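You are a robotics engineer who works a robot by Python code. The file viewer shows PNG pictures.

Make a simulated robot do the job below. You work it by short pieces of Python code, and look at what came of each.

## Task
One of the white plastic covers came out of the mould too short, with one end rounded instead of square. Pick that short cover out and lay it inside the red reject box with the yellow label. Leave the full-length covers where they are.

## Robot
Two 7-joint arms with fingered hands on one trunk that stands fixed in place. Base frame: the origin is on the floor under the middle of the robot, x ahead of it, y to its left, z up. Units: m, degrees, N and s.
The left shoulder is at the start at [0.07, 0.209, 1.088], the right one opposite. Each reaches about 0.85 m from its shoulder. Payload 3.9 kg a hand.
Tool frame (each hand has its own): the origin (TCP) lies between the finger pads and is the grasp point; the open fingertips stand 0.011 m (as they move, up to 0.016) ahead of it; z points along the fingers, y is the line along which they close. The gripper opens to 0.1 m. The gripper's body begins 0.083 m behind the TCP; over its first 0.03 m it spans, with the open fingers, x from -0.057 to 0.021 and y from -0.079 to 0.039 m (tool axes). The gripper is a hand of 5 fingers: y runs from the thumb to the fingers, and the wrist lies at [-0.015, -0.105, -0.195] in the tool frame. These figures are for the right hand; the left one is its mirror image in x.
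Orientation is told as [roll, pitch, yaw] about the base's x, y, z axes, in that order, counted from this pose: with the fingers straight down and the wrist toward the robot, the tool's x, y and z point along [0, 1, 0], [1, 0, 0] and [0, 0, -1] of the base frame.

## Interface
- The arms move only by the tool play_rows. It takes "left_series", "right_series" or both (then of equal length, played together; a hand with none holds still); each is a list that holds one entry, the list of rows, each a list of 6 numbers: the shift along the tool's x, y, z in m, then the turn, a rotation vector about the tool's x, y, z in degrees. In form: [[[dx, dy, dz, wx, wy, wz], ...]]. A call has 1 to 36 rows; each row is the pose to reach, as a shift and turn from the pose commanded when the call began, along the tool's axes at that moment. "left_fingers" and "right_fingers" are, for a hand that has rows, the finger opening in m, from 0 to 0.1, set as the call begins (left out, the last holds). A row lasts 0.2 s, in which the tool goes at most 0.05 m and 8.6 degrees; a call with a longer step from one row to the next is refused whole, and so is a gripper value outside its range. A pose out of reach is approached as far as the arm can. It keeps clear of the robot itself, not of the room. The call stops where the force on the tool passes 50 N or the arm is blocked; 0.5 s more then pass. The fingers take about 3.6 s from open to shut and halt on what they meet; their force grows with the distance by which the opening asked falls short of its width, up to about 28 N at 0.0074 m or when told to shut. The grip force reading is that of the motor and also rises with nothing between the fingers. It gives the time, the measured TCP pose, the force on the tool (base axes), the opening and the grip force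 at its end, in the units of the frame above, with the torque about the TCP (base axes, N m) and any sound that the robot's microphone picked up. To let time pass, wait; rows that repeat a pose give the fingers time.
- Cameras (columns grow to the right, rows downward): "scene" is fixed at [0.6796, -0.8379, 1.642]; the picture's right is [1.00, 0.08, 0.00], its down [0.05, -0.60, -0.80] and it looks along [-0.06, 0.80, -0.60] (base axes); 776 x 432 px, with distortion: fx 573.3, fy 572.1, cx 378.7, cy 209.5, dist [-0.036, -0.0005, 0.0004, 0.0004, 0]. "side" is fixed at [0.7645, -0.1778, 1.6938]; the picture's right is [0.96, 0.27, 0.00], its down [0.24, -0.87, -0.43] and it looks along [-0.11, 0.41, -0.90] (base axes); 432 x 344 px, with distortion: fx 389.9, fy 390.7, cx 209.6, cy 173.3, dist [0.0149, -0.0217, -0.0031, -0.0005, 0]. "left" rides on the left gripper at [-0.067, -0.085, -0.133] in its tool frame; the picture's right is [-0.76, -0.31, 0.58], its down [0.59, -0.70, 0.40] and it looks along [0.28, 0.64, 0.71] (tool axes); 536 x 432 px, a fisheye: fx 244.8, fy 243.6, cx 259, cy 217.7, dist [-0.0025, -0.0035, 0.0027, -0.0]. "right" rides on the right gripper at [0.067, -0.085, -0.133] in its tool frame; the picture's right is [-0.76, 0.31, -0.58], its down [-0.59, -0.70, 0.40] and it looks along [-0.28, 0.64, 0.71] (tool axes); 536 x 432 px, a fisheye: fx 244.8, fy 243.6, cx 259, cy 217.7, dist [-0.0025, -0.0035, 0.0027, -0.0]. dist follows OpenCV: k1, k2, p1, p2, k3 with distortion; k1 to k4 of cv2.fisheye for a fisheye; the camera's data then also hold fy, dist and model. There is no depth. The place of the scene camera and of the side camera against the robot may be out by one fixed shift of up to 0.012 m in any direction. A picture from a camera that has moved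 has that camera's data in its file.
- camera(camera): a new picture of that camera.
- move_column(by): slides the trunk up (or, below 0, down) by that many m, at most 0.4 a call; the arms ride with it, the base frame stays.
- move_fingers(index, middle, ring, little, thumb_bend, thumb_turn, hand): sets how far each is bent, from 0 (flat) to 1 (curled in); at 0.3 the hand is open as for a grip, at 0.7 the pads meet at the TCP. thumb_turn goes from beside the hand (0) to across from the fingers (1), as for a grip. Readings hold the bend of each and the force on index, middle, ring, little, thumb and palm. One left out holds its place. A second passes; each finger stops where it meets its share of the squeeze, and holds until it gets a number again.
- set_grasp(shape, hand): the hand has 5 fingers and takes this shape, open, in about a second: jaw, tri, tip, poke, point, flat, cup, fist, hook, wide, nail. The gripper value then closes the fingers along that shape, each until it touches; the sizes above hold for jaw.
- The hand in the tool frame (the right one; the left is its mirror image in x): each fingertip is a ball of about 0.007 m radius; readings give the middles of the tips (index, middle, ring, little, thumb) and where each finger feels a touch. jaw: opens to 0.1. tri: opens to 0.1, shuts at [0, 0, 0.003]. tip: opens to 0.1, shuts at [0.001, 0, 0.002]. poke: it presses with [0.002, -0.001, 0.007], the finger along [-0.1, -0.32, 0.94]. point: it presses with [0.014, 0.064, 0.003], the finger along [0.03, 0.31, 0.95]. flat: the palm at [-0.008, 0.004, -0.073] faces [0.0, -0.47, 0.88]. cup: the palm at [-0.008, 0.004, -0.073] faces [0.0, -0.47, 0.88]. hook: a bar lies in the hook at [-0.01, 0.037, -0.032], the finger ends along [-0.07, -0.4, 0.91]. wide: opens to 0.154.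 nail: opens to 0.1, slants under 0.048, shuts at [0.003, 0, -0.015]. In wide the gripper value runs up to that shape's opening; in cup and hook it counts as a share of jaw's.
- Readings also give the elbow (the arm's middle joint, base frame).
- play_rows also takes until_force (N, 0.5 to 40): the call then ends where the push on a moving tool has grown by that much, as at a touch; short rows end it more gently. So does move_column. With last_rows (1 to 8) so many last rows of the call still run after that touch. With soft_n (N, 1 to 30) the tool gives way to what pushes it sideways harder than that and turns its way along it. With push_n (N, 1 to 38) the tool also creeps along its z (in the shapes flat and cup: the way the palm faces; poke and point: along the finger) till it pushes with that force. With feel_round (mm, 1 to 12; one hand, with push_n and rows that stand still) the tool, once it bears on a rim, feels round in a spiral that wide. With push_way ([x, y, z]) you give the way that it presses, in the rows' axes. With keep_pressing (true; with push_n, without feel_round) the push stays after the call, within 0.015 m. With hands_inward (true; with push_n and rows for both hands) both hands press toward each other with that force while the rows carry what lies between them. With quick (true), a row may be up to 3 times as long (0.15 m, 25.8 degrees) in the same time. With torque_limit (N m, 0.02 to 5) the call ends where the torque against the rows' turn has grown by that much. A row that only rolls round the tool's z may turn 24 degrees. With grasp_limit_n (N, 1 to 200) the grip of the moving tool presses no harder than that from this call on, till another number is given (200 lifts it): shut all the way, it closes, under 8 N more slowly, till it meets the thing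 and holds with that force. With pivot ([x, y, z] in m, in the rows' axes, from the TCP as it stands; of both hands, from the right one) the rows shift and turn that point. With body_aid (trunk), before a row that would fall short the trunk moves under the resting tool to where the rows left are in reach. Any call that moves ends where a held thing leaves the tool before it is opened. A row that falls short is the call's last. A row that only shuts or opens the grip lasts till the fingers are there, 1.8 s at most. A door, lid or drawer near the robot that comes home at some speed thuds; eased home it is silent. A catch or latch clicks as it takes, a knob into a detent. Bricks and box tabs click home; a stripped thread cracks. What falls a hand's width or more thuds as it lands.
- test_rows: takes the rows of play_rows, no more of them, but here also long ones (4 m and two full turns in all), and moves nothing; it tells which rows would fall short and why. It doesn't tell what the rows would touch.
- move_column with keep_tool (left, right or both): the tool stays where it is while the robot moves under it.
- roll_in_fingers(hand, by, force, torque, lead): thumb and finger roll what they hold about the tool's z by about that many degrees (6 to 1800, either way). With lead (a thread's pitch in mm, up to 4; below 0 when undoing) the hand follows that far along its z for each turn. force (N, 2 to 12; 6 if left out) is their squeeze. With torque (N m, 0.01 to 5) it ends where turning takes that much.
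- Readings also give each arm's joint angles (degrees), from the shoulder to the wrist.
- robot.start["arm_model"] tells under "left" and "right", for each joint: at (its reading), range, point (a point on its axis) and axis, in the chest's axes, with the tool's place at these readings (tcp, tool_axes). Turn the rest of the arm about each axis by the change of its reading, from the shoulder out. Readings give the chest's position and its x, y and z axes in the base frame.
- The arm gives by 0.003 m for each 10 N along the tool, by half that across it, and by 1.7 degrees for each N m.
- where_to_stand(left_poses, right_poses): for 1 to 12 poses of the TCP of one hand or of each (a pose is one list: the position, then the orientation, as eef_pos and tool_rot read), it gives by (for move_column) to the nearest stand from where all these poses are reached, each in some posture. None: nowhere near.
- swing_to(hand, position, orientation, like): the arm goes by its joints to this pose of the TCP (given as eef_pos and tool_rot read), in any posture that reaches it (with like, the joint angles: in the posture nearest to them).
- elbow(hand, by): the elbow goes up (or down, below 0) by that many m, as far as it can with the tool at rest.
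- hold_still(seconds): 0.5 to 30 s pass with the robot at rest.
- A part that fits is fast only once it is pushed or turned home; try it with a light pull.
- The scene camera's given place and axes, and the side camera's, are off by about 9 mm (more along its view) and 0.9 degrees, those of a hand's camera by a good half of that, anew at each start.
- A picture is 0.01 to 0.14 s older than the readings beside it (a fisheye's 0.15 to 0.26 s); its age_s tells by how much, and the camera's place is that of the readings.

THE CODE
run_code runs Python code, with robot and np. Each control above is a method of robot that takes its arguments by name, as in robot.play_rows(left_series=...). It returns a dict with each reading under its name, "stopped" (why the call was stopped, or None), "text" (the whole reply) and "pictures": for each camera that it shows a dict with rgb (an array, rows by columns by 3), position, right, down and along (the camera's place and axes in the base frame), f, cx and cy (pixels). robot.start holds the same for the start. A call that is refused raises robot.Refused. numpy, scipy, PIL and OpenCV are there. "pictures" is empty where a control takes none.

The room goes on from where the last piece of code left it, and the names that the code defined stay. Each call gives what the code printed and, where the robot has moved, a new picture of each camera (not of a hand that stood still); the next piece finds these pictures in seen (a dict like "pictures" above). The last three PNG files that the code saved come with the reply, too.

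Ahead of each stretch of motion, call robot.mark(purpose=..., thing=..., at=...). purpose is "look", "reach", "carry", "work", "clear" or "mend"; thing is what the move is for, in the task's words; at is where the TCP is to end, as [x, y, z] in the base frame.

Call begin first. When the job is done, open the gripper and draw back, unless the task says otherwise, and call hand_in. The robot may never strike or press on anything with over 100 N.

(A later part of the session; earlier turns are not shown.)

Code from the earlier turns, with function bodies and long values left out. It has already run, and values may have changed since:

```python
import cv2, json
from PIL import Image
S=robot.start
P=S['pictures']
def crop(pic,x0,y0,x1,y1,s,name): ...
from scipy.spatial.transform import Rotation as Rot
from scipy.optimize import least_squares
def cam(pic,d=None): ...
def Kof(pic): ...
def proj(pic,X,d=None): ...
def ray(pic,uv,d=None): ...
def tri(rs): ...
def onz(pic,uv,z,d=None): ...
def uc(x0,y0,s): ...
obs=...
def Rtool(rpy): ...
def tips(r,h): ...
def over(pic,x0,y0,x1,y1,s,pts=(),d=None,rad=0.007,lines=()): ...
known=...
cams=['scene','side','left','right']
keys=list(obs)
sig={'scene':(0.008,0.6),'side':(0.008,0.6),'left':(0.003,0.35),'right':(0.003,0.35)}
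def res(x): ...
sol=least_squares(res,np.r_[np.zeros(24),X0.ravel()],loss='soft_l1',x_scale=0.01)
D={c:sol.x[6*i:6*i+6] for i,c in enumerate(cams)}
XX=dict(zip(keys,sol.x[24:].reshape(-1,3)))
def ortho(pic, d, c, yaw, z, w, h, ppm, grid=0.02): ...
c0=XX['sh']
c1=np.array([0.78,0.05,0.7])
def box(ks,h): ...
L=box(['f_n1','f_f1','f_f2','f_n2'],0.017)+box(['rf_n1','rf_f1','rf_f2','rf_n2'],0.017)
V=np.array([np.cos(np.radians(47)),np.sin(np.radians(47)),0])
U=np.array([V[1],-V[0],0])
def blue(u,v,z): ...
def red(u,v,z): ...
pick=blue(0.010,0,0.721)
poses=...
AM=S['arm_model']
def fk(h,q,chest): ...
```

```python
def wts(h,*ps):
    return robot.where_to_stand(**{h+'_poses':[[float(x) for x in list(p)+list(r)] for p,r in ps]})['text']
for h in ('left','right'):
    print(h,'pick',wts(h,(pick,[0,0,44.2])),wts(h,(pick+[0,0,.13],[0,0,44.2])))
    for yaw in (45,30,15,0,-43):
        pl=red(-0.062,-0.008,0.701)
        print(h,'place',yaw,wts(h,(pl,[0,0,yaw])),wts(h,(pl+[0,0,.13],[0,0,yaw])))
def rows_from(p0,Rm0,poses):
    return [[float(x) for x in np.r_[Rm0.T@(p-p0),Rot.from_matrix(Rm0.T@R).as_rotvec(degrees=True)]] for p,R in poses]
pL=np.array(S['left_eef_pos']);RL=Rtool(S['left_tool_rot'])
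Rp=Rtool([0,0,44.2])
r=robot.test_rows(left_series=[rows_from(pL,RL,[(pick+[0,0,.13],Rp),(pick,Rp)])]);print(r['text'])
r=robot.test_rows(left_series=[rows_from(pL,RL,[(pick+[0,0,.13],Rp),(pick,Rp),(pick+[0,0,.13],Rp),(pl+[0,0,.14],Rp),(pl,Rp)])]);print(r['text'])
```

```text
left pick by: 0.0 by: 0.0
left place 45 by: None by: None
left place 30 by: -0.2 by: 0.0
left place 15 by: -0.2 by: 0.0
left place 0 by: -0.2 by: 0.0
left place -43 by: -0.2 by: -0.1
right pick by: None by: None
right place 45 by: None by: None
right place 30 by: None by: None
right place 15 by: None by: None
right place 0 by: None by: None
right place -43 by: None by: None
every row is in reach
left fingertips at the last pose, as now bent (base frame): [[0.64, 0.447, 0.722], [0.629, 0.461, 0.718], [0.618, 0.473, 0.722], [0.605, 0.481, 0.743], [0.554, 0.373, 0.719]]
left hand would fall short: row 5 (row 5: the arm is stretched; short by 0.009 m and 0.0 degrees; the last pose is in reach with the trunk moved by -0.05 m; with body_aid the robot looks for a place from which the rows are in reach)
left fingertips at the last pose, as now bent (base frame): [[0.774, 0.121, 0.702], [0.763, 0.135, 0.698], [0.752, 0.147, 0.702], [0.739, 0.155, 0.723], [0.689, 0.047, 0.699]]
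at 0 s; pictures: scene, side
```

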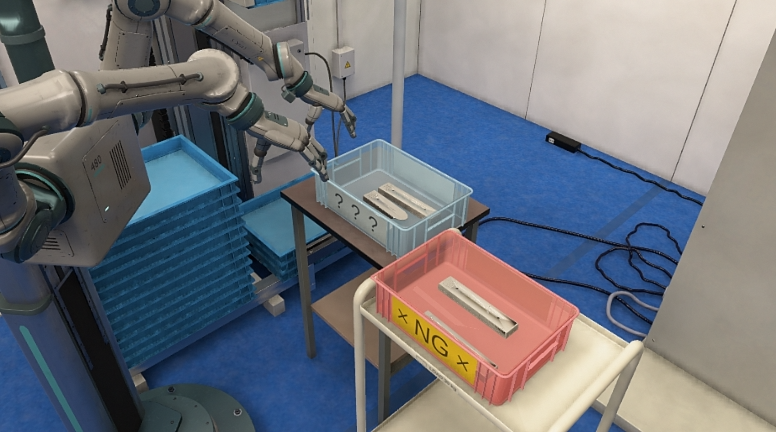

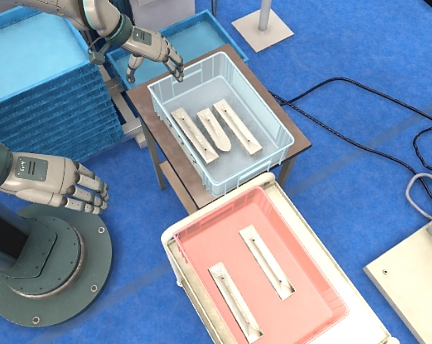

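```python
from scipy.spatial.transform import Slerp
def ease(n): 
    t=np.arange(1,n+1)/n; return 0.5-0.5*np.cos(np.pi*t)
def line(p0,Ra,p1,Rb,n):
    sl=Slerp([0,1],Rot.from_matrix([Ra,Rb])); return [(p0+(p1-p0)*s,sl(min(s,1)).as_matrix()) for s in ease(n)]
def show(r,h='left'):
    print('stopped',r['stopped'],'t',r['time_s'])
    for k in r:
        if k.startswith(h) or k in('chest position',) or 'sound' in k: print(' ',k,r[k])
pR=np.array(S['right_eef_pos']);RR=Rtool(S['right_tool_rot'])
pick=blue(0.008,0.0002,0.721)
above=pick.copy();above[2]=0.925
rowsL=rows_from(pL,RL,line(pL,RL,above,Rp,9))
rowsR=rows_from(pR,RR,line(pR,RR,np.array([0.45,-0.19,pR[2]]),RR,9))
t=robot.test_rows(left_series=[rowsL],right_series=[rowsR])['text'];print(t)
if 'every row is in reach' in t:
    robot.mark(purpose='reach',thing='short white cover',at=[float(x) for x in pick])
    r1=robot.play_rows(left_series=[rowsL],right_series=[rowsR],left_fingers=0.046);show(r1)
    print(r1['pictures'].keys())
    pic1=robot.camera(camera='left')['pictures']['left']
    if r1['stopped'] is None:
        r2=robot.move_column(by=-0.15);show(r2)
```

```text
every row is in reach
left fingertips at the last pose, as now bent (base frame): [[0.638, 0.448, 0.926], [0.627, 0.462, 0.922], [0.616, 0.475, 0.926], [0.603, 0.483, 0.947], [0.553, 0.374, 0.923]]
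right fingertips at the last pose, as now bent (base frame): [[0.5, -0.166, 1.067], [0.507, -0.182, 1.063], [0.512, -0.198, 1.067], [0.513, -0.213, 1.088], [0.394, -0.207, 1.064]]
stopped None t 2.9
  left_eef_pos [0.5949, 0.4137, 0.926]
  left_tool_rot [-0.1, 0.2, 44.4]
  left_ft_force [0.3, -0.2, -0.4]
  left_ft_torque [-0.02, -0.02, -0.01]
  left_finger_gap 0.0455
  left_finger_force 0.0
  left_shape jaw
  left_bend [0.52, 0.52, 0.52, 0.53, 0.52, 1.0]
  left_finger forces [0.0, 0.1, 0.0, 0.0, 0.0, 0.0]
  left_fingertips [[-0.006, 0.0296, 0.0043], [0.0108, 0.0301, 0.0042], [0.0265, 0.0296, 0.0014], [0.0417, 0.0319, -0.0121], [-0.0008, -0.0303, 0.0034]]
  left_joint angles [132.5, -18.8, -42.2, 96.3, -132.8, 29.6, 162.7]
  left_elbow [0.2892, 0.1341, 1.2608]
  left joints allow a turn about the tool's z of [130.0, 0.0]
  chest position [0.0003, 0.0006, 1.0873]
dict_keys([])
stopped None t 5.3
  left_eef_pos [0.5948, 0.4131, 0.7758]
  left_tool_rot [-0.1, 0.1, 44.4]
  left_ft_force [-0.3, 0.0, -0.8]
  left_ft_torque [-0.01, 0.02, 0.0]
  left_finger_gap 0.0455
  left_finger_force 0.2
  left_shape jaw
  left_bend [0.52, 0.52, 0.52, 0.53, 0.52, 1.0]
  left_finger forces [0.0, 0.0, 0.0, 0.1, 0.0, 0.1]
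  left_fingertips [[-0.006, 0.0296, 0.0043], [0.0108, 0.0301, 0.0042], [0.0265, 0.0296, 0.0014], [0.0417, 0.0319, -0.0121], [-0.0008, -0.0303, 0.0034]]
  left_joint angles [132.5, -18.9, -42.2, 96.4, -132.8, 29.5, 162.7]
  left_elbow [0.2894, 0.1339, 1.1118]
  chest position [0.0001, 0.0009, 0.9378]
at 5 s; pictures: scene, right, left, side
```

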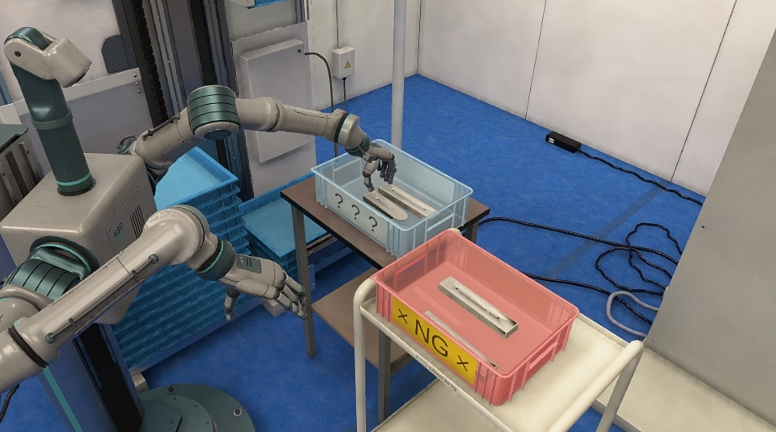

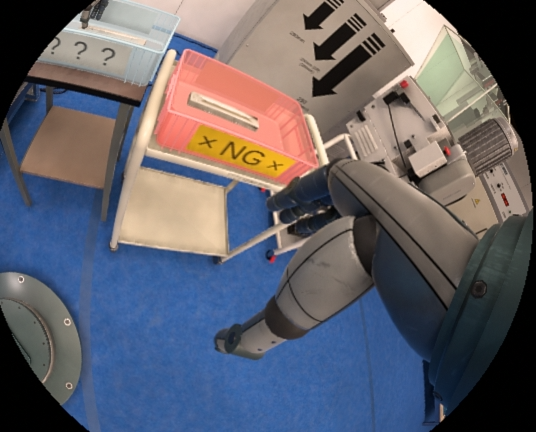

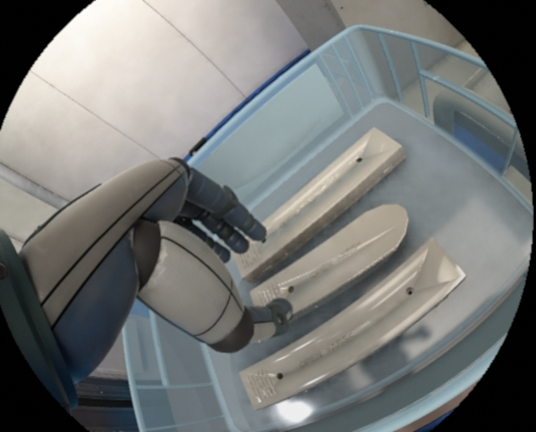

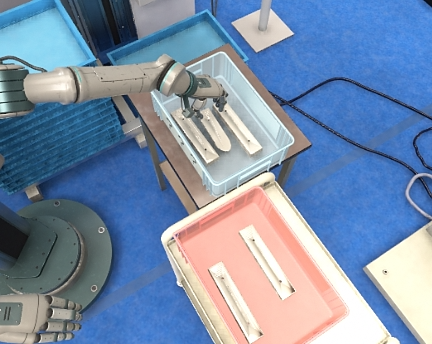

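```python
P2=dict(seen)
def dmove(pic0,d,pic):
    _,Ra=cam(pic0);_,Rb=cam(pic);M=Rb@Ra.T;return np.r_[M@d[:3],M@d[3:]]
T2=tips(r2,'left')
pts=[XX[k] for k in keys[:13]]
d2=dmove(P['left'],D['left'],P2['left']);d1=dmove(P['left'],D['left'],pic1)
Image.fromarray(over(P2['left'],190,115,480,420,4,T2,d2)).save('a.png')
Image.fromarray(over(pic1,220,190,420,400,5,[],d1)).save('b.png')
Image.fromarray(np.hstack([over(P2['scene'],345,130,425,225,9,T2,D['scene']),over(P2['side'],165,65,245,160,9,T2,D['side'])])).save('c.png')
for k in keys[:13]:
    print(k,((proj(P2['left'],XX[k],d2)[0]-[190,115]+.5)*4-.5).round(),((proj(pic1,XX[k],d1)[0]-[220,190]+.5)*5-.5).round())
```

```text
sh [403. 689.] [608. 570.]
fh1 [295. 493.] [504. 407.]
fh2 [675. 170.] [824. 149.]
nh1 [ 357. 1032.] [580. 836.]
nh2 [877. 694.] [960. 573.]
s_n [295. 850.] [521. 698.]
s_f [238. 697.] [461. 578.]
f_n1 [210. 646.] [430. 535.]
f_f1 [165. 527.] [375. 429.]
f_f2 [731.  41.] [873.  23.]
f_n2 [845. 116.] [964. 110.]
n_f1 [ 200. 1021.] [439. 844.]
n_f2 [961. 477.] [1027.  419.]
at 5 s; pictures: a.png, b.png, c.png
```

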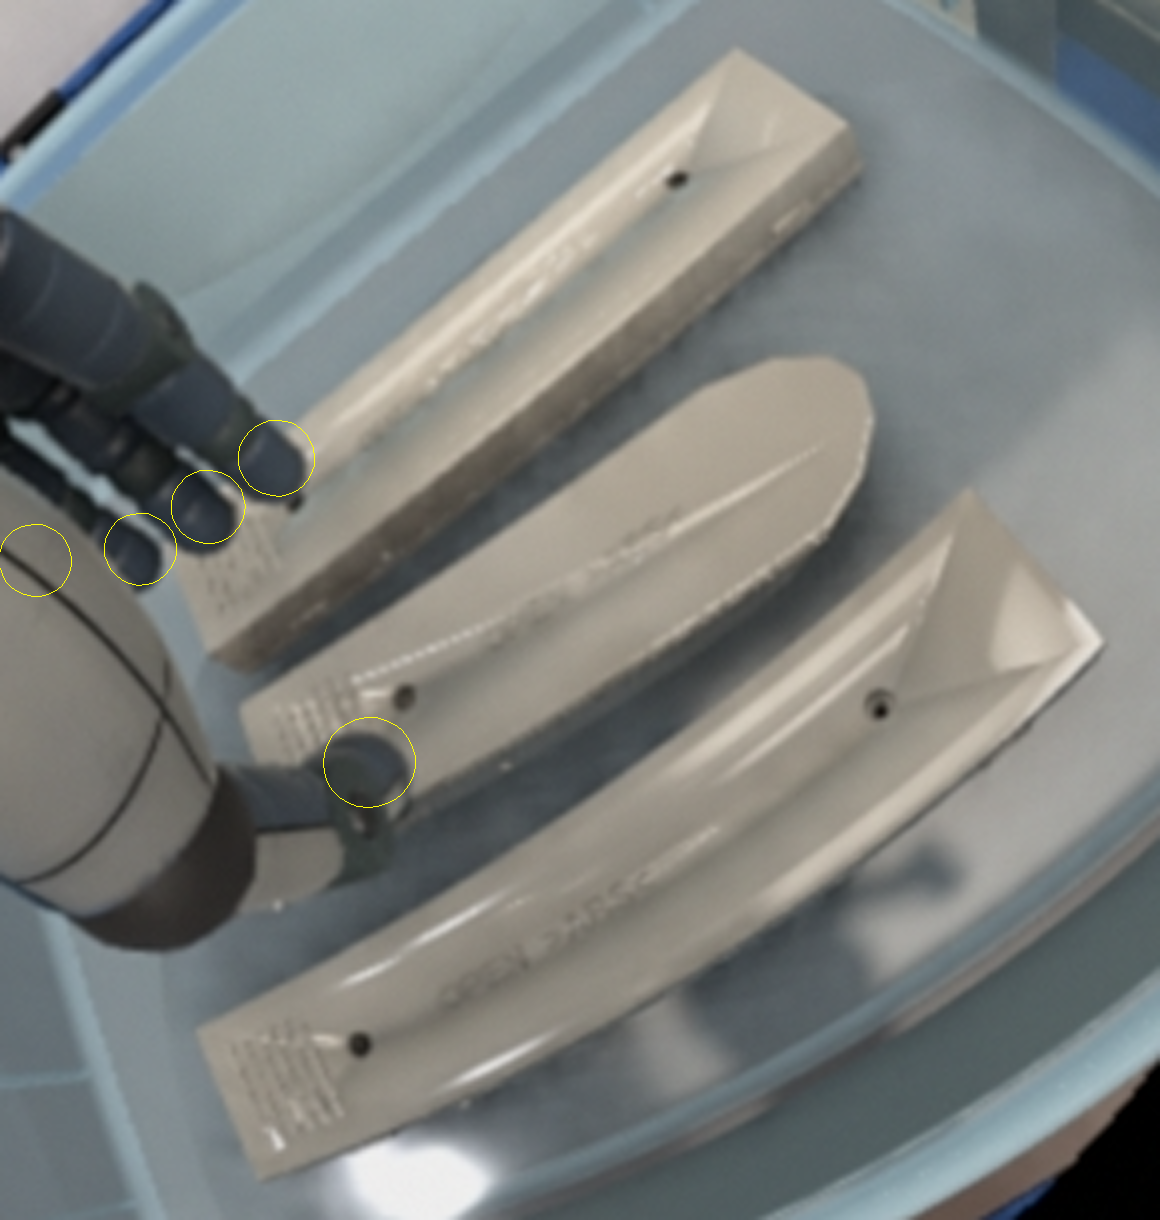

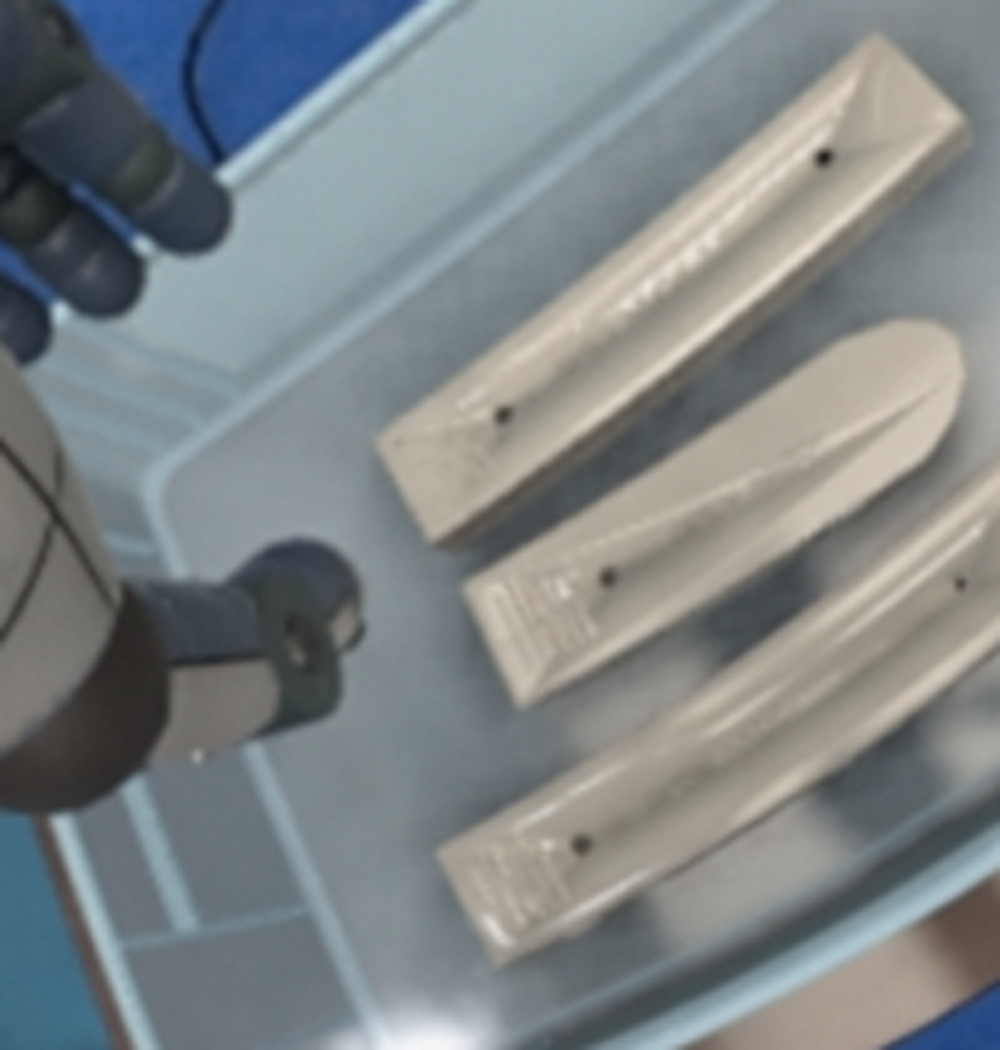

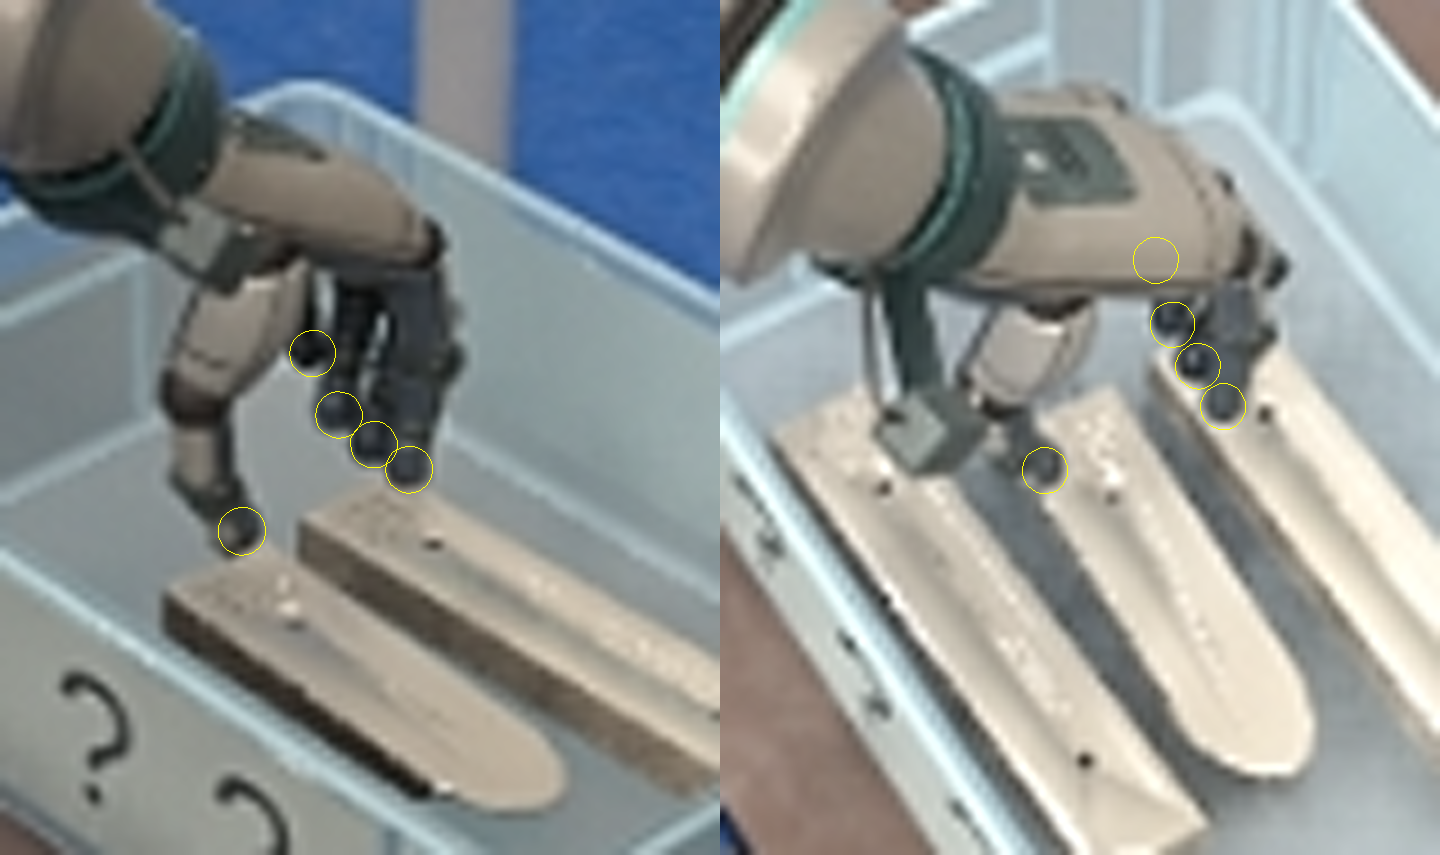

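```python
l2=uc(190,115,4);l1=uc(220,190,5);s3=uc(345,130,9);d3=uc(165,65,9)
new2=dict(sh=(403,696),fh1=(294,502),fh2=(677,180),nh1=(360,1044),nh2=(879,704),s_f=(238,707),f_n1=(209,655),f_f2=(736,48),f_n2=(848,124),n_f1=(196,1030),n_f2=(970,487))
new1=dict(sh=(608,577),fh1=(503,414),fh2=(824,158),nh1=(582,845),nh2=(960,581),s_n=(522,706),s_f=(461,586),f_n1=(431,544),f_f1=(374,438),f_f2=(877,31),f_n2=(965,118),n_f1=(437,853))
for k,uv in new2.items(): obs[k]['l2']=l2(*uv)
for k,uv in new1.items(): obs[k]['l1']=l1(*uv)
PP=dict(P);PP['l1']=pic1;PP['l2']=P2['left']
known2=known+[('l2',T2[0],l2(268,467),1),('l2',T2[1],l2(201,515),1),('l2',T2[2],l2(131,555),1),('l2',T2[4],l2(362,777),1),
('scene',T2[0],s3(407,467),.6),('scene',T2[4],s3(235,531),.6),('side',T2[0],d3(503,402),.6),('side',T2[4],d3(324,468),.6)]
def getD(x):
    D={c:x[6*i:6*i+6] for i,c in enumerate(cams)}
    for c in('l1','l2'): D[c]=dmove(P['left'],D['left'],PP[c])
    return D
sig['left']=(0.005,0.5)
def res2(x):
    D=getD(x);X=x[24:].reshape(-1,3);r=[]
    for c in PP:
        idx=[i for i,k in enumerate(keys) if c in obs[k]]
        r+=list(((proj(PP[c],X[idx],D[c])-np.array([obs[keys[i]][c] for i in idx]))/0.4).ravel())
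    for c in cams: r+=list(D[c][:3]/sig[c][0])+list(np.degrees(D[c][3:])/sig[c][1])
    for c,Q,uv,s in known2: r+=list((proj(PP[c],Q,D[c])[0]-uv)/s)
    for grp in (['f_n1','f_f1','f_f2','f_n2','n_f1','n_f2'],['rf_f1','rf_n1','rf_f2','rf_n2','rn_f1','rn_n1','rn_f2']):
        z=np.array([X[keys.index(k),2] for k in grp]); r+=list((z-z.mean())/0.0007)
    return np.array(r)
sol2=least_squares(res2,sol.x,loss='soft_l1',x_scale=0.01)
D=getD(sol2.x);XX=dict(zip(keys,sol2.x[24:].reshape(-1,3)))
uvz=lambda X,c=c0:np.array([(X-c)@U,(X-c)@V,X[2]])*1000
for c in cams: print(c,D[c][:3].round(4),np.degrees(D[c][3:]).round(2))
for k in keys: print(k,uvz(XX[k],c0 if keys.index(k)<15 else c1).round(1),{c:(proj(PP[c],XX[k],D[c])[0]-uv).round(1).tolist() for c,uv in obs[k].items() if c[0]=='l'})
for c,Q,uv,s in known2: print(c,(proj(PP[c],Q,D[c])[0]-uv).round(1))
for t in T2: print(uvz(t).round(1))
zt=XX['s_f'][2]
im=ortho(PP['l2'],D['l2'],c0,47,zt,0.26,0.16,5000,0.01)
for t in T2:
    q=uvz(t);cv2.circle(im,(int(650+q[0]*5),int(400-q[1]*5)),35,(255,255,0),1)
Image.fromarray(im).save('a.png')
```

```text
scene [ 0.0051 -0.0001 -0.0156] [ 0.07 -0.53  0.02]
side [-0.0064  0.0009 -0.0124] [-0.14 -0.13  0.33]
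left [ 0.007   0.0044 -0.0061] [-0.16  0.24  0.14]
right [-0.0009 -0.0016 -0.0002] [-0.38  0.12 -0.22]
sh [  1.6  -1.9 722.7] {'left': [-0.1, 0.2], 'l2': [0.0, 0.3], 'l1': [0.0, -0.2]}
fh1 [ -1.   56.6 722.8] {'left': [0.1, 0.3], 'l2': [0.1, -0.2], 'l1': [0.0, 0.2]}
fh2 [118.1  59.4 722.3] {'left': [-0.0, 0.5], 'l2': [0.1, -0.3], 'l1': [-0.1, -0.0]}
nh1 [-40.6 -63.8 722.2] {'left': [0.3, -0.0], 'l2': [-0.2, 0.1], 'l1': [-0.1, -0.3]}
nh2 [ 78.9 -58.8 722.7] {'left': [-0.1, 0.0], 'l2': [0.1, 0.1], 'l1': [-0.1, -0.1]}
s_n [-37.8 -20.5 721.7] {'left': [-0.1, -0.1], 'l1': [-0.1, 0.0]}
s_f [-36.8  19.7 722. ] {'left': [0.1, -0.1], 'l2': [-0.2, -0.1], 'l1': [0.2, -0.1]}
f_n1 [-39.4  36.5 721.4] {'left': [0.1, 0.1], 'l2': [-0.0, 0.0], 'l1': [-0.0, -0.2]}
f_f1 [-39.5  75.9 721.6] {'left': [0.1, 0.3], 'l1': [0.1, -0.2]}
f_f2 [155.9  80.1 721.2] {'left': [0.2, -0.3], 'l2': [0.0, -0.3], 'l1': [-0.2, 0.1]}
f_n2 [156.9  40.7 721.5] {'left': [-0.0, 0.7], 'l2': [0.2, -0.2], 'l1': [-0.2, 0.1]}
n_f1 [-79.5 -46.2 721.6] {'left': [-0.2, 0.1], 'l2': [0.2, 0.2], 'l1': [0.0, -0.4]}
n_f2 [116.4 -38.1 721.6] {'left': [0.2, -0.5], 'l2': [-0.2, 0.0]}
brim [-139.  -116.7  798.7] {}
tab [210.6 219.7 696. ] {}
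rh1 [-32.8  54.8 702.8] {'left': [-0.1, 0.2]}
rh2 [ 87.3  53.4 703.8] {'left': [-0.2, 0.1]}
rrim [-130.4 -120.4  780.4] {'left': [0.2, 0.3]}
rf_f1 [-69.   75.1 702.2] {}
rf_n1 [-71.3  35.1 702.1] {}
rf_f2 [127.2  72.1 701.9] {'left': [0.2, -0.3]}
rf_n2 [126.6  33.1 702.3] {'left': [-0.1, 0.2]}
rnh1 [  7.6 -63.7 703.1] {'left': [0.2, 0.4]}
rnh2 [126.7 -66.4 703.5] {'left': [-0.2, 0.1]}
rn_f1 [-29.2 -43.  702.2] {'left': [0.2, -0.0]}
rn_n1 [-30.  -81.8 702.1] {'left': [0.0, -0.0]}
rn_f2 [167.6 -49.7 702.2] {'left': [-0.2, -0.3]}
left [-1.5  1.4]
left [-1.8  1.5]
left [-1.1  1.4]
left [-3.9  3. ]
right [-0.8  0.5]
right [-0.2 -0.2]
right [-0.1  0.3]
right [ 1.  -0.6]
scene [-0.  -0.3]
scene [-0.2  0.9]
side [ 0.6 -0.4]
side [0.4 0. ]
side [-0.8  2.3]
l2 [ 0.6 -0.5]
l2 [ 0.2 -0.4]
l2 [0.8 0.1]
l2 [-0.1 -1.6]
scene [0.5 0.1]
scene [ 1.  -0.1]
side [0.4 0. ]
side [ 0.4 -0.2]
[ 16.7  29.5 771.5]
[ -0.   30.8 771.5]
[-15.7  31.  774.3]
[-30.8  34.  787.8]
[  8.8 -30.1 772.5]
at 5 s; pictures: a.png
```

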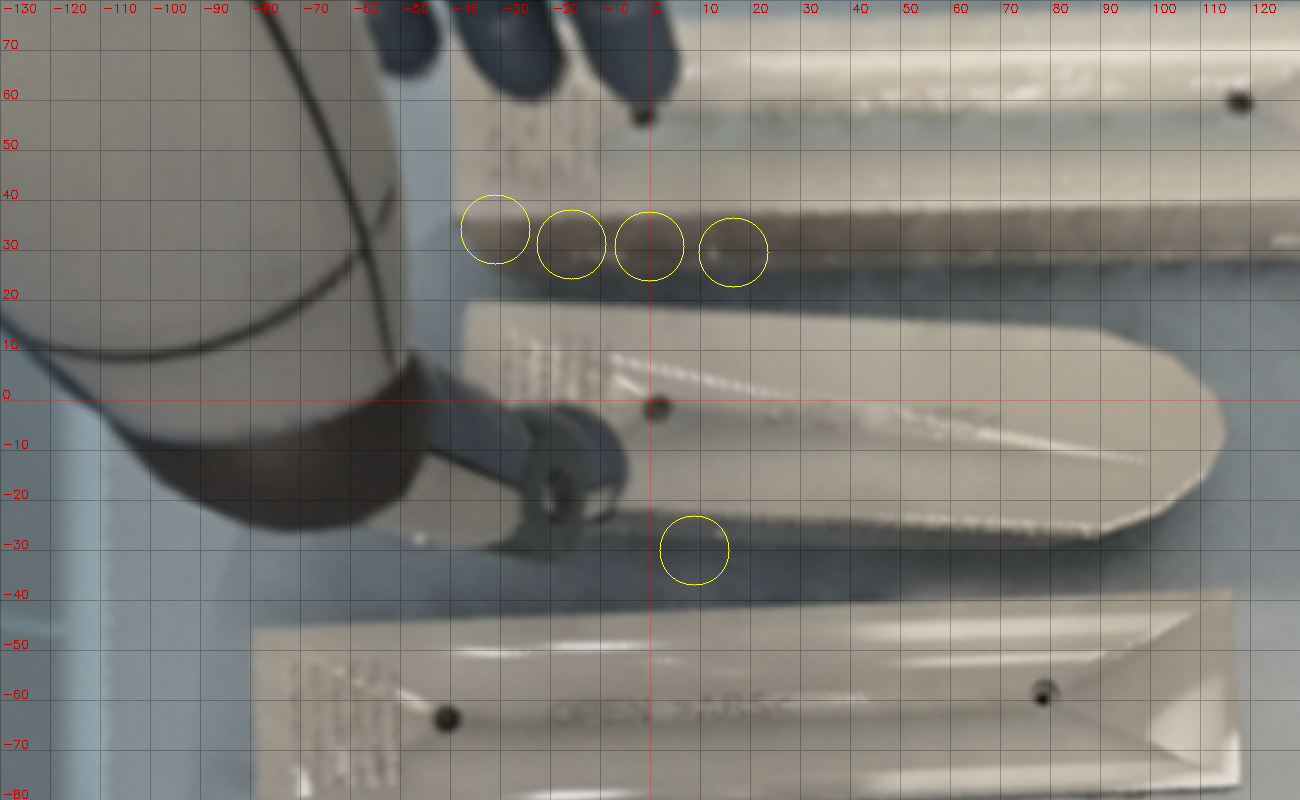

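```python
pick=blue(0.005,-0.0020,0.720)
p=np.array(r2['left_eef_pos']);Rc=Rtool(r2['left_tool_rot'])
n=12;poses=[]
for i in range(1,n+1):
    s=i/n;a=min(1,s/0.5);a=0.5-0.5*np.cos(np.pi*a)
    q=p+(pick-p)*[a,a,s];poses.append((q,Rc))
rows=rows_from(p,Rc,poses)
place=red(-0.058,-0.005,0.701)
print(robot.test_rows(left_series=[rows_from(p,Rc,[(pick,Rc),(pick+[0,0,.12],Rc),(place+[0,0,.13],Rc),(place,Rc)])])['text'])
robot.mark(purpose='reach',thing='short white cover',at=[float(x) for x in pick])
r3=robot.play_rows(left_series=[rows],left_fingers=0.0428,until_force=4);show(r3)
for t in tips(r3,'left'): print(uvz(t).round(1))
Image.fromarray(over(robot.camera(camera='left')['pictures']['left'],170,90,500,420,3)).save('a.png')
```

```text
left hand would fall short: row 3, 4 (row 3: the arm would meet the robot's body; short by 0.359 m and 0.0 degrees; another posture of the arm reaches the last pose; with body_aid the robot looks for a place from which the rows are in reach)
left fingertips at the last pose, as now bent (base frame): [[0.758, 0.103, 0.696], [0.747, 0.115, 0.696], [0.735, 0.127, 0.699], [0.726, 0.139, 0.712], [0.711, 0.065, 0.697]]
stopped None t 8.2
  left_eef_pos [0.5901, 0.415, 0.7189]
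  left_tool_rot [-0.1, 0.2, 44.4]
  left_ft_force [0.6, -0.1, -0.2]
  left_ft_torque [0.0, 0.0, 0.02]
  left_finger_gap 0.0434
  left_finger_force 0.1
  left_shape jaw
  left_bend [0.53, 0.53, 0.52, 0.53, 0.53, 1.0]
  left_finger forces [0.0, 0.0, 0.0, 0.0, 0.0, 0.1]
  left_fingertips [[-0.0061, 0.0292, 0.0039], [0.0105, 0.029, 0.0037], [0.0267, 0.0288, 0.001], [0.0414, 0.0294, -0.0122], [0.0002, -0.0297, 0.0028]]
  left_joint angles [128.8, -15.3, -37.7, 97.4, -124.6, 20.2, 159.1]
  left_elbow [0.3024, 0.1503, 1.0971]
  left joints allow a turn about the tool's z of [140.0, 0.0]
  chest position [0.0003, 0.001, 0.9378]
[ 12.1  27.3 714.9]
[ -4.5  27.9 715.1]
[-20.7  28.4 717.8]
[-35.4  29.7 730.9]
[  3.1 -31.2 716.2]
at 8 s; pictures: scene, left, side, a.png
```

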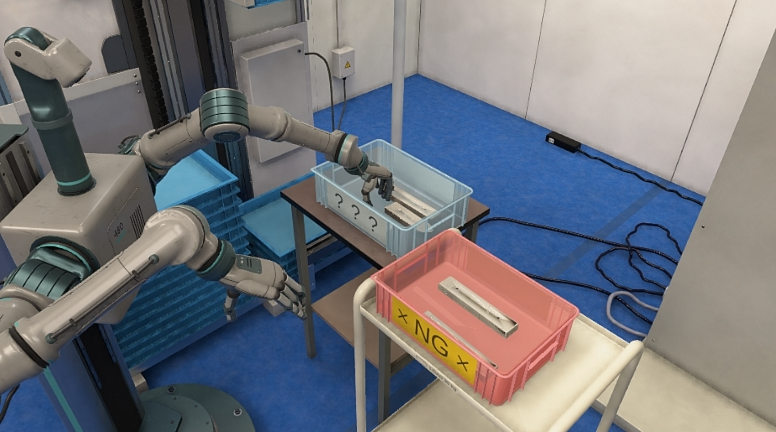

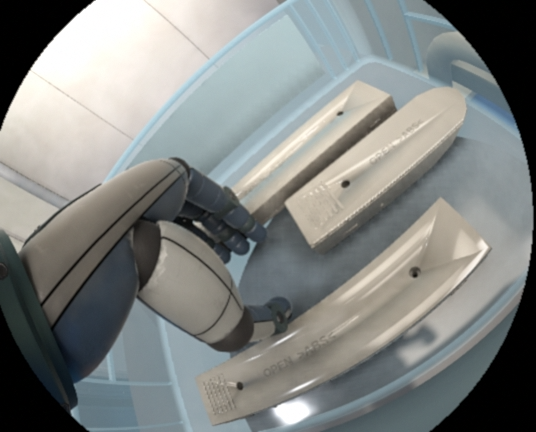

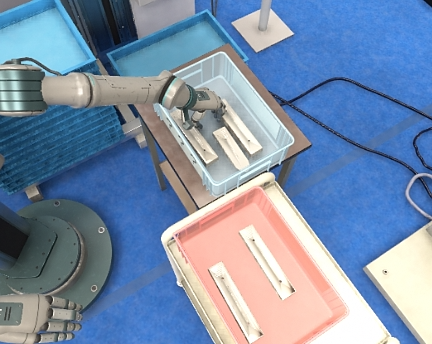

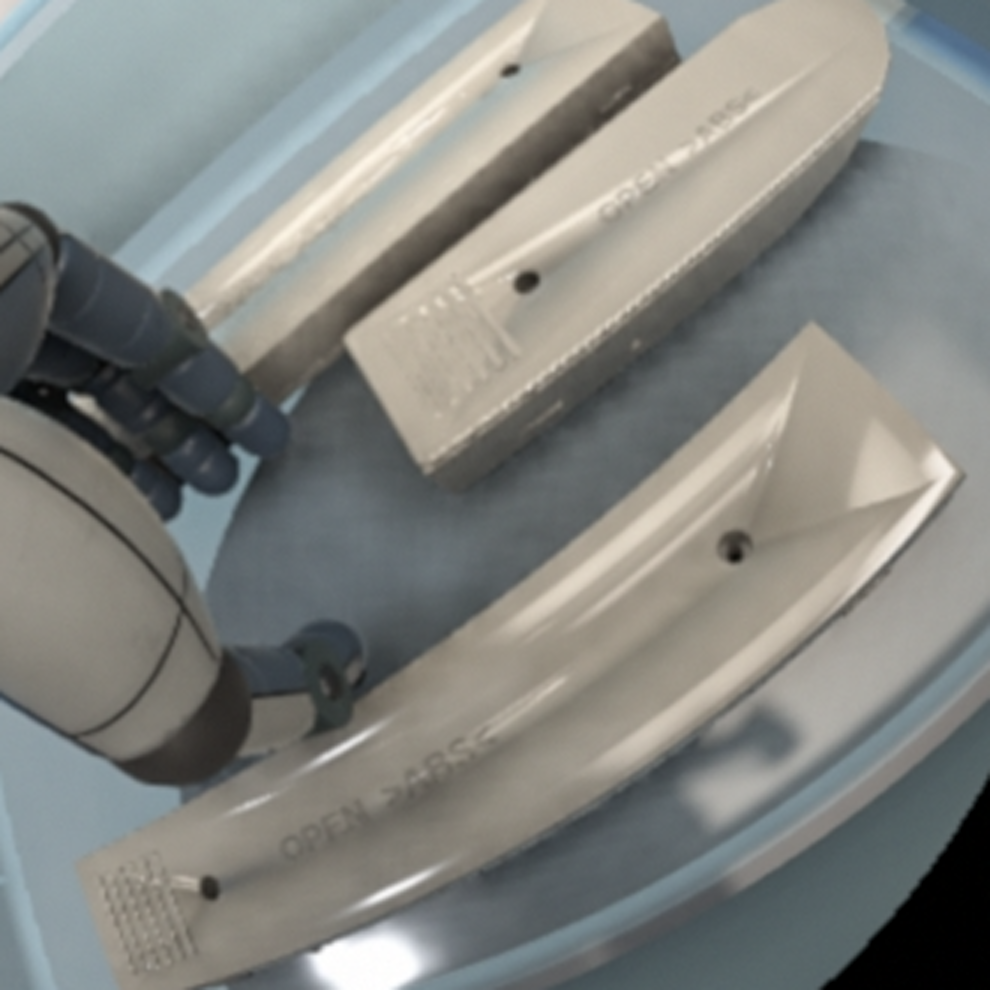

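```python
print(r3['text'])
P3={c:robot.camera(camera=c)['pictures'][c] for c in cams}
dl=dmove(P['left'],D['left'],P3['left'])
T3=tips(r3,'left')
cc=blue(0.06,0,0.72)
ims=[]
for c,d in(('left',dl),('side',D['side'])):
    im=ortho(P3[c],d,cc,47,zt,0.34,0.2,3300,0.01)
    for t in T3:
        q=uvz(t,cc);cv2.circle(im,(int(561+q[0]*3.3),int(330-q[1]*3.3)),23,(255,255,0),1)
    ims.append(im)
Image.fromarray(np.vstack(ims)).save('a.png')
crop(P3['scene'],340,150,480,260,8,'b.png')
crop(P3['side'],170,80,300,200,8,'c.png')
```

```text
time_s: 8.2
left_eef_pos: [0.5901, 0.415, 0.7189]
left_tool_rot: [-0.1, 0.2, 44.4]
left_ft_force: [0.6, -0.1, -0.2]
left_ft_torque: [0.0, 0.0, 0.02]
left_finger_gap: 0.0434
left_finger_force: 0.1
left_shape: jaw
left_bend: [0.53, 0.53, 0.52, 0.53, 0.53, 1.0]
left_finger forces: [0.0, 0.0, 0.0, 0.0, 0.0, 0.1]
left_fingertips: [[-0.0061, 0.0292, 0.0039], [0.0105, 0.029, 0.0037], [0.0267, 0.0288, 0.001], [0.0414, 0.0294, -0.0122], [0.0002, -0.0297, 0.0028]]
left_joint angles: [128.8, -15.3, -37.7, 97.4, -124.6, 20.2, 159.1]
left_elbow: [0.3024, 0.1503, 1.0971]
right_eef_pos: [0.45, -0.1891, 0.9167]
right_tool_rot: [0.0, -0.1, 18.4]
right_ft_force: [0.0, -0.5, 0.2]
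right_ft_torque: [0.05, 0.03, 0.03]
right_finger_gap: 0.1001
right_finger_force: 0.0
right_shape: jaw
right_bend: [0.3, 0.3, 0.3, 0.3, 0.3, 0.98]
right_finger forces: [0.0, 0.0, 0.1, 0.0, 0.1, 0.0]
right_fingertips: [[0.0061, 0.0548, 0.0], [-0.012, 0.0574, 0.0036], [-0.0285, 0.0569, -0.0006], [-0.0439, 0.0532, -0.0214], [0.0006, -0.0585, 0.0025]]
right_joint angles: [152.3, 73.4, 57.3, 127.1, 74.2, 84.8, -169.6]
right_elbow: [0.1336, -0.4775, 1.0257]
left joints allow a turn about the tool's z of: [140.0, 0.0]
trunk travel left (down, up): [-0.58, 0.26]
chest position: [0.0003, 0.001, 0.9378]
chest axes: [[1.0, 0.0, 0.0], [0.0, 1.0, -0.0001], [0.0, 0.0001, 1.0]]
at 8 s; pictures: a.png, b.png, c.png
```

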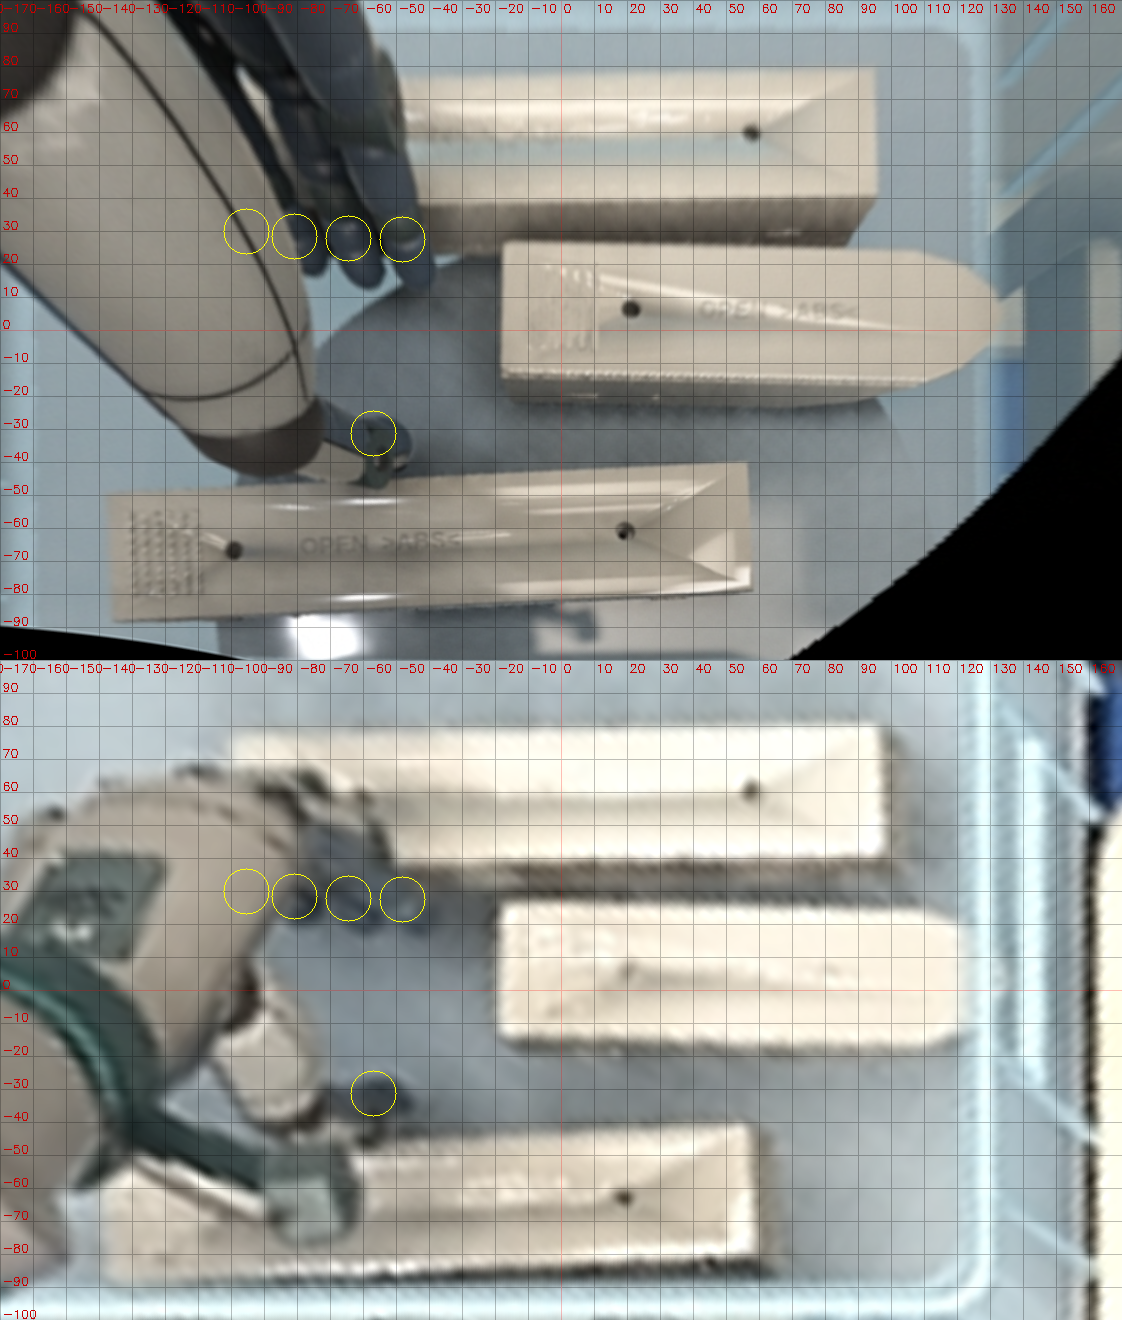

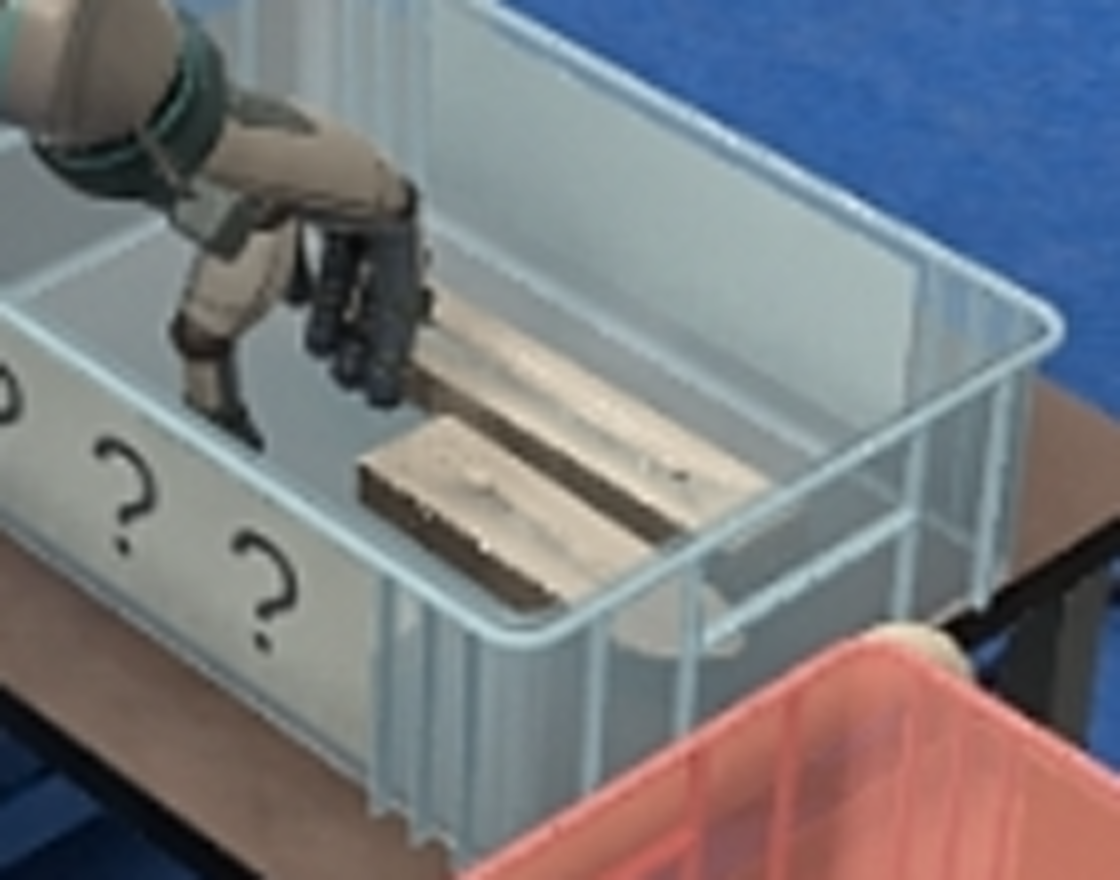

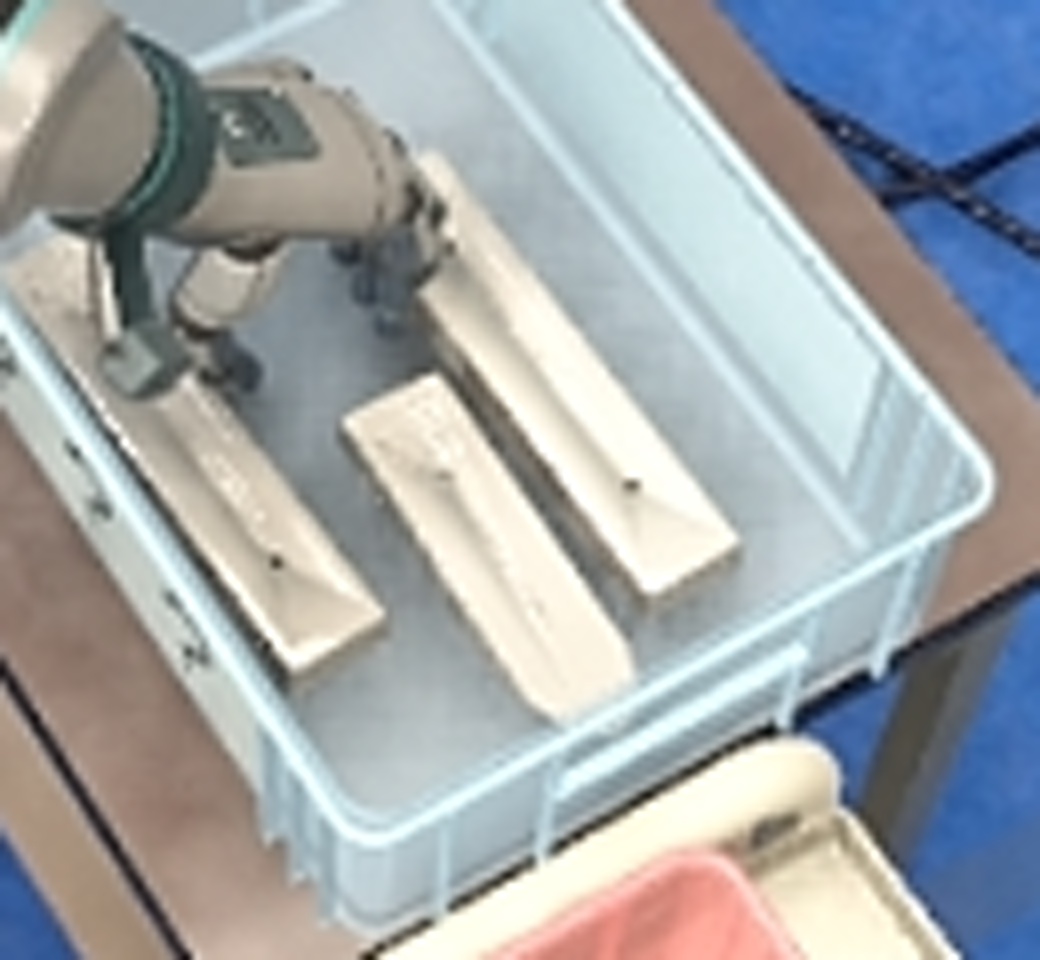

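```python
p=np.array(r3['left_eef_pos']);Rc=Rtool(r3['left_tool_rot'])
pick2=blue(0.102,0.004,0.720);Rp2=Rtool([0,0,45.6])
def tst(poses,tag=''):
    t=robot.test_rows(left_series=[rows_from(p,Rc,poses)])['text'].split('\n')[0];print(tag,t)
pre=[(p+[0,0,.02],Rc),(pick2+[0,0,.02],Rp2),(pick2,Rp2)]
for yaw in (45,40):
  for zc in (0.835,0.85):
    place=red(-0.055,-0.005,0.700);Rq=Rtool([0,0,yaw])
    up=pick2-0.02*U;up[2]=zc;ov=place.copy();ov[2]=zc-0.02
    tst(pre+[(up,Rp2),(ov,Rq),(place,Rq)],f'{yaw} {zc} long')
    tst(pre+line(pick2,Rp2,up,Rp2,6)+line(up,Rp2,ov,Rq,14)+line(ov,Rq,place,Rq,6),f'{yaw} {zc} fine')
```

```text
45 0.835 long left hand would fall short: row 2, 3, 4, 5, 6 (row 2: the arm would meet the robot's body; short by 0.07 m and 1.0 degrees; another posture of the arm reaches the last pose; with body_aid the robot looks for a place from which the rows are in reach)
45 0.835 fine left hand would fall short: row 2, 3, 4, 5, 6, 7, 8, 9, 10, 11, 12, 13, 14, 15, 16, 17, 18, 19, 20, 21, 22, 23, 24, 25, 26, 27, 28, 29 (row 2: the arm would meet the robot's body; short by 0.07 m and 1.0 degrees; another posture of the arm reaches the last pose; with body_aid the robot looks for a place from which the rows are in reach)
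45 0.85 long left hand would fall short: row 2, 3, 4, 5, 6 (row 2: the arm would meet the robot's body; short by 0.07 m and 1.0 degrees; another posture of the arm reaches the last pose; with body_aid the robot looks for a place from which the rows are in reach)
45 0.85 fine left hand would fall short: row 2, 3, 4, 5, 6, 7, 8, 9, 10, 11, 12, 13, 14, 15, 16, 17, 18, 19, 20, 21, 22, 23, 24, 25, 26, 27, 28, 29 (row 2: the arm would meet the robot's body; short by 0.07 m and 1.0 degrees; another posture of the arm reaches the last pose; with body_aid the robot looks for a place from which the rows are in reach)
40 0.835 long left hand would fall short: row 2, 3, 4, 5, 6 (row 2: the arm would meet the robot's body; short by 0.07 m and 1.0 degrees; another posture of the arm reaches the last pose; with body_aid the robot looks for a place from which the rows are in reach)
40 0.835 fine left hand would fall short: row 2, 3, 4, 5, 6, 7, 8, 9, 10, 11, 12, 13, 14, 15, 16, 17, 18, 19, 20, 21, 22, 23, 24, 25, 26, 27, 28, 29 (row 2: the arm would meet the robot's body; short by 0.07 m and 1.0 degrees; another posture of the arm reaches the last pose; with body_aid the robot looks for a place from which the rows are in reach)
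40 0.85 long left hand would fall short: row 2, 3, 4, 5, 6 (row 2: the arm would meet the robot's body; short by 0.07 m and 1.0 degrees; another posture of the arm reaches the last pose; with body_aid the robot looks for a place from which the rows are in reach)
40 0.85 fine left hand would fall short: row 2, 3, 4, 5, 6, 7, 8, 9, 10, 11, 12, 13, 14, 15, 16, 17, 18, 19, 20, 21, 22, 23, 24, 25, 26, 27, 28, 29 (row 2: the arm would meet the robot's body; short by 0.07 m and 1.0 degrees; another posture of the arm reaches the last pose; with body_aid the robot looks for a place from which the rows are in reach)
at 8 s; pictures: scene, side
```

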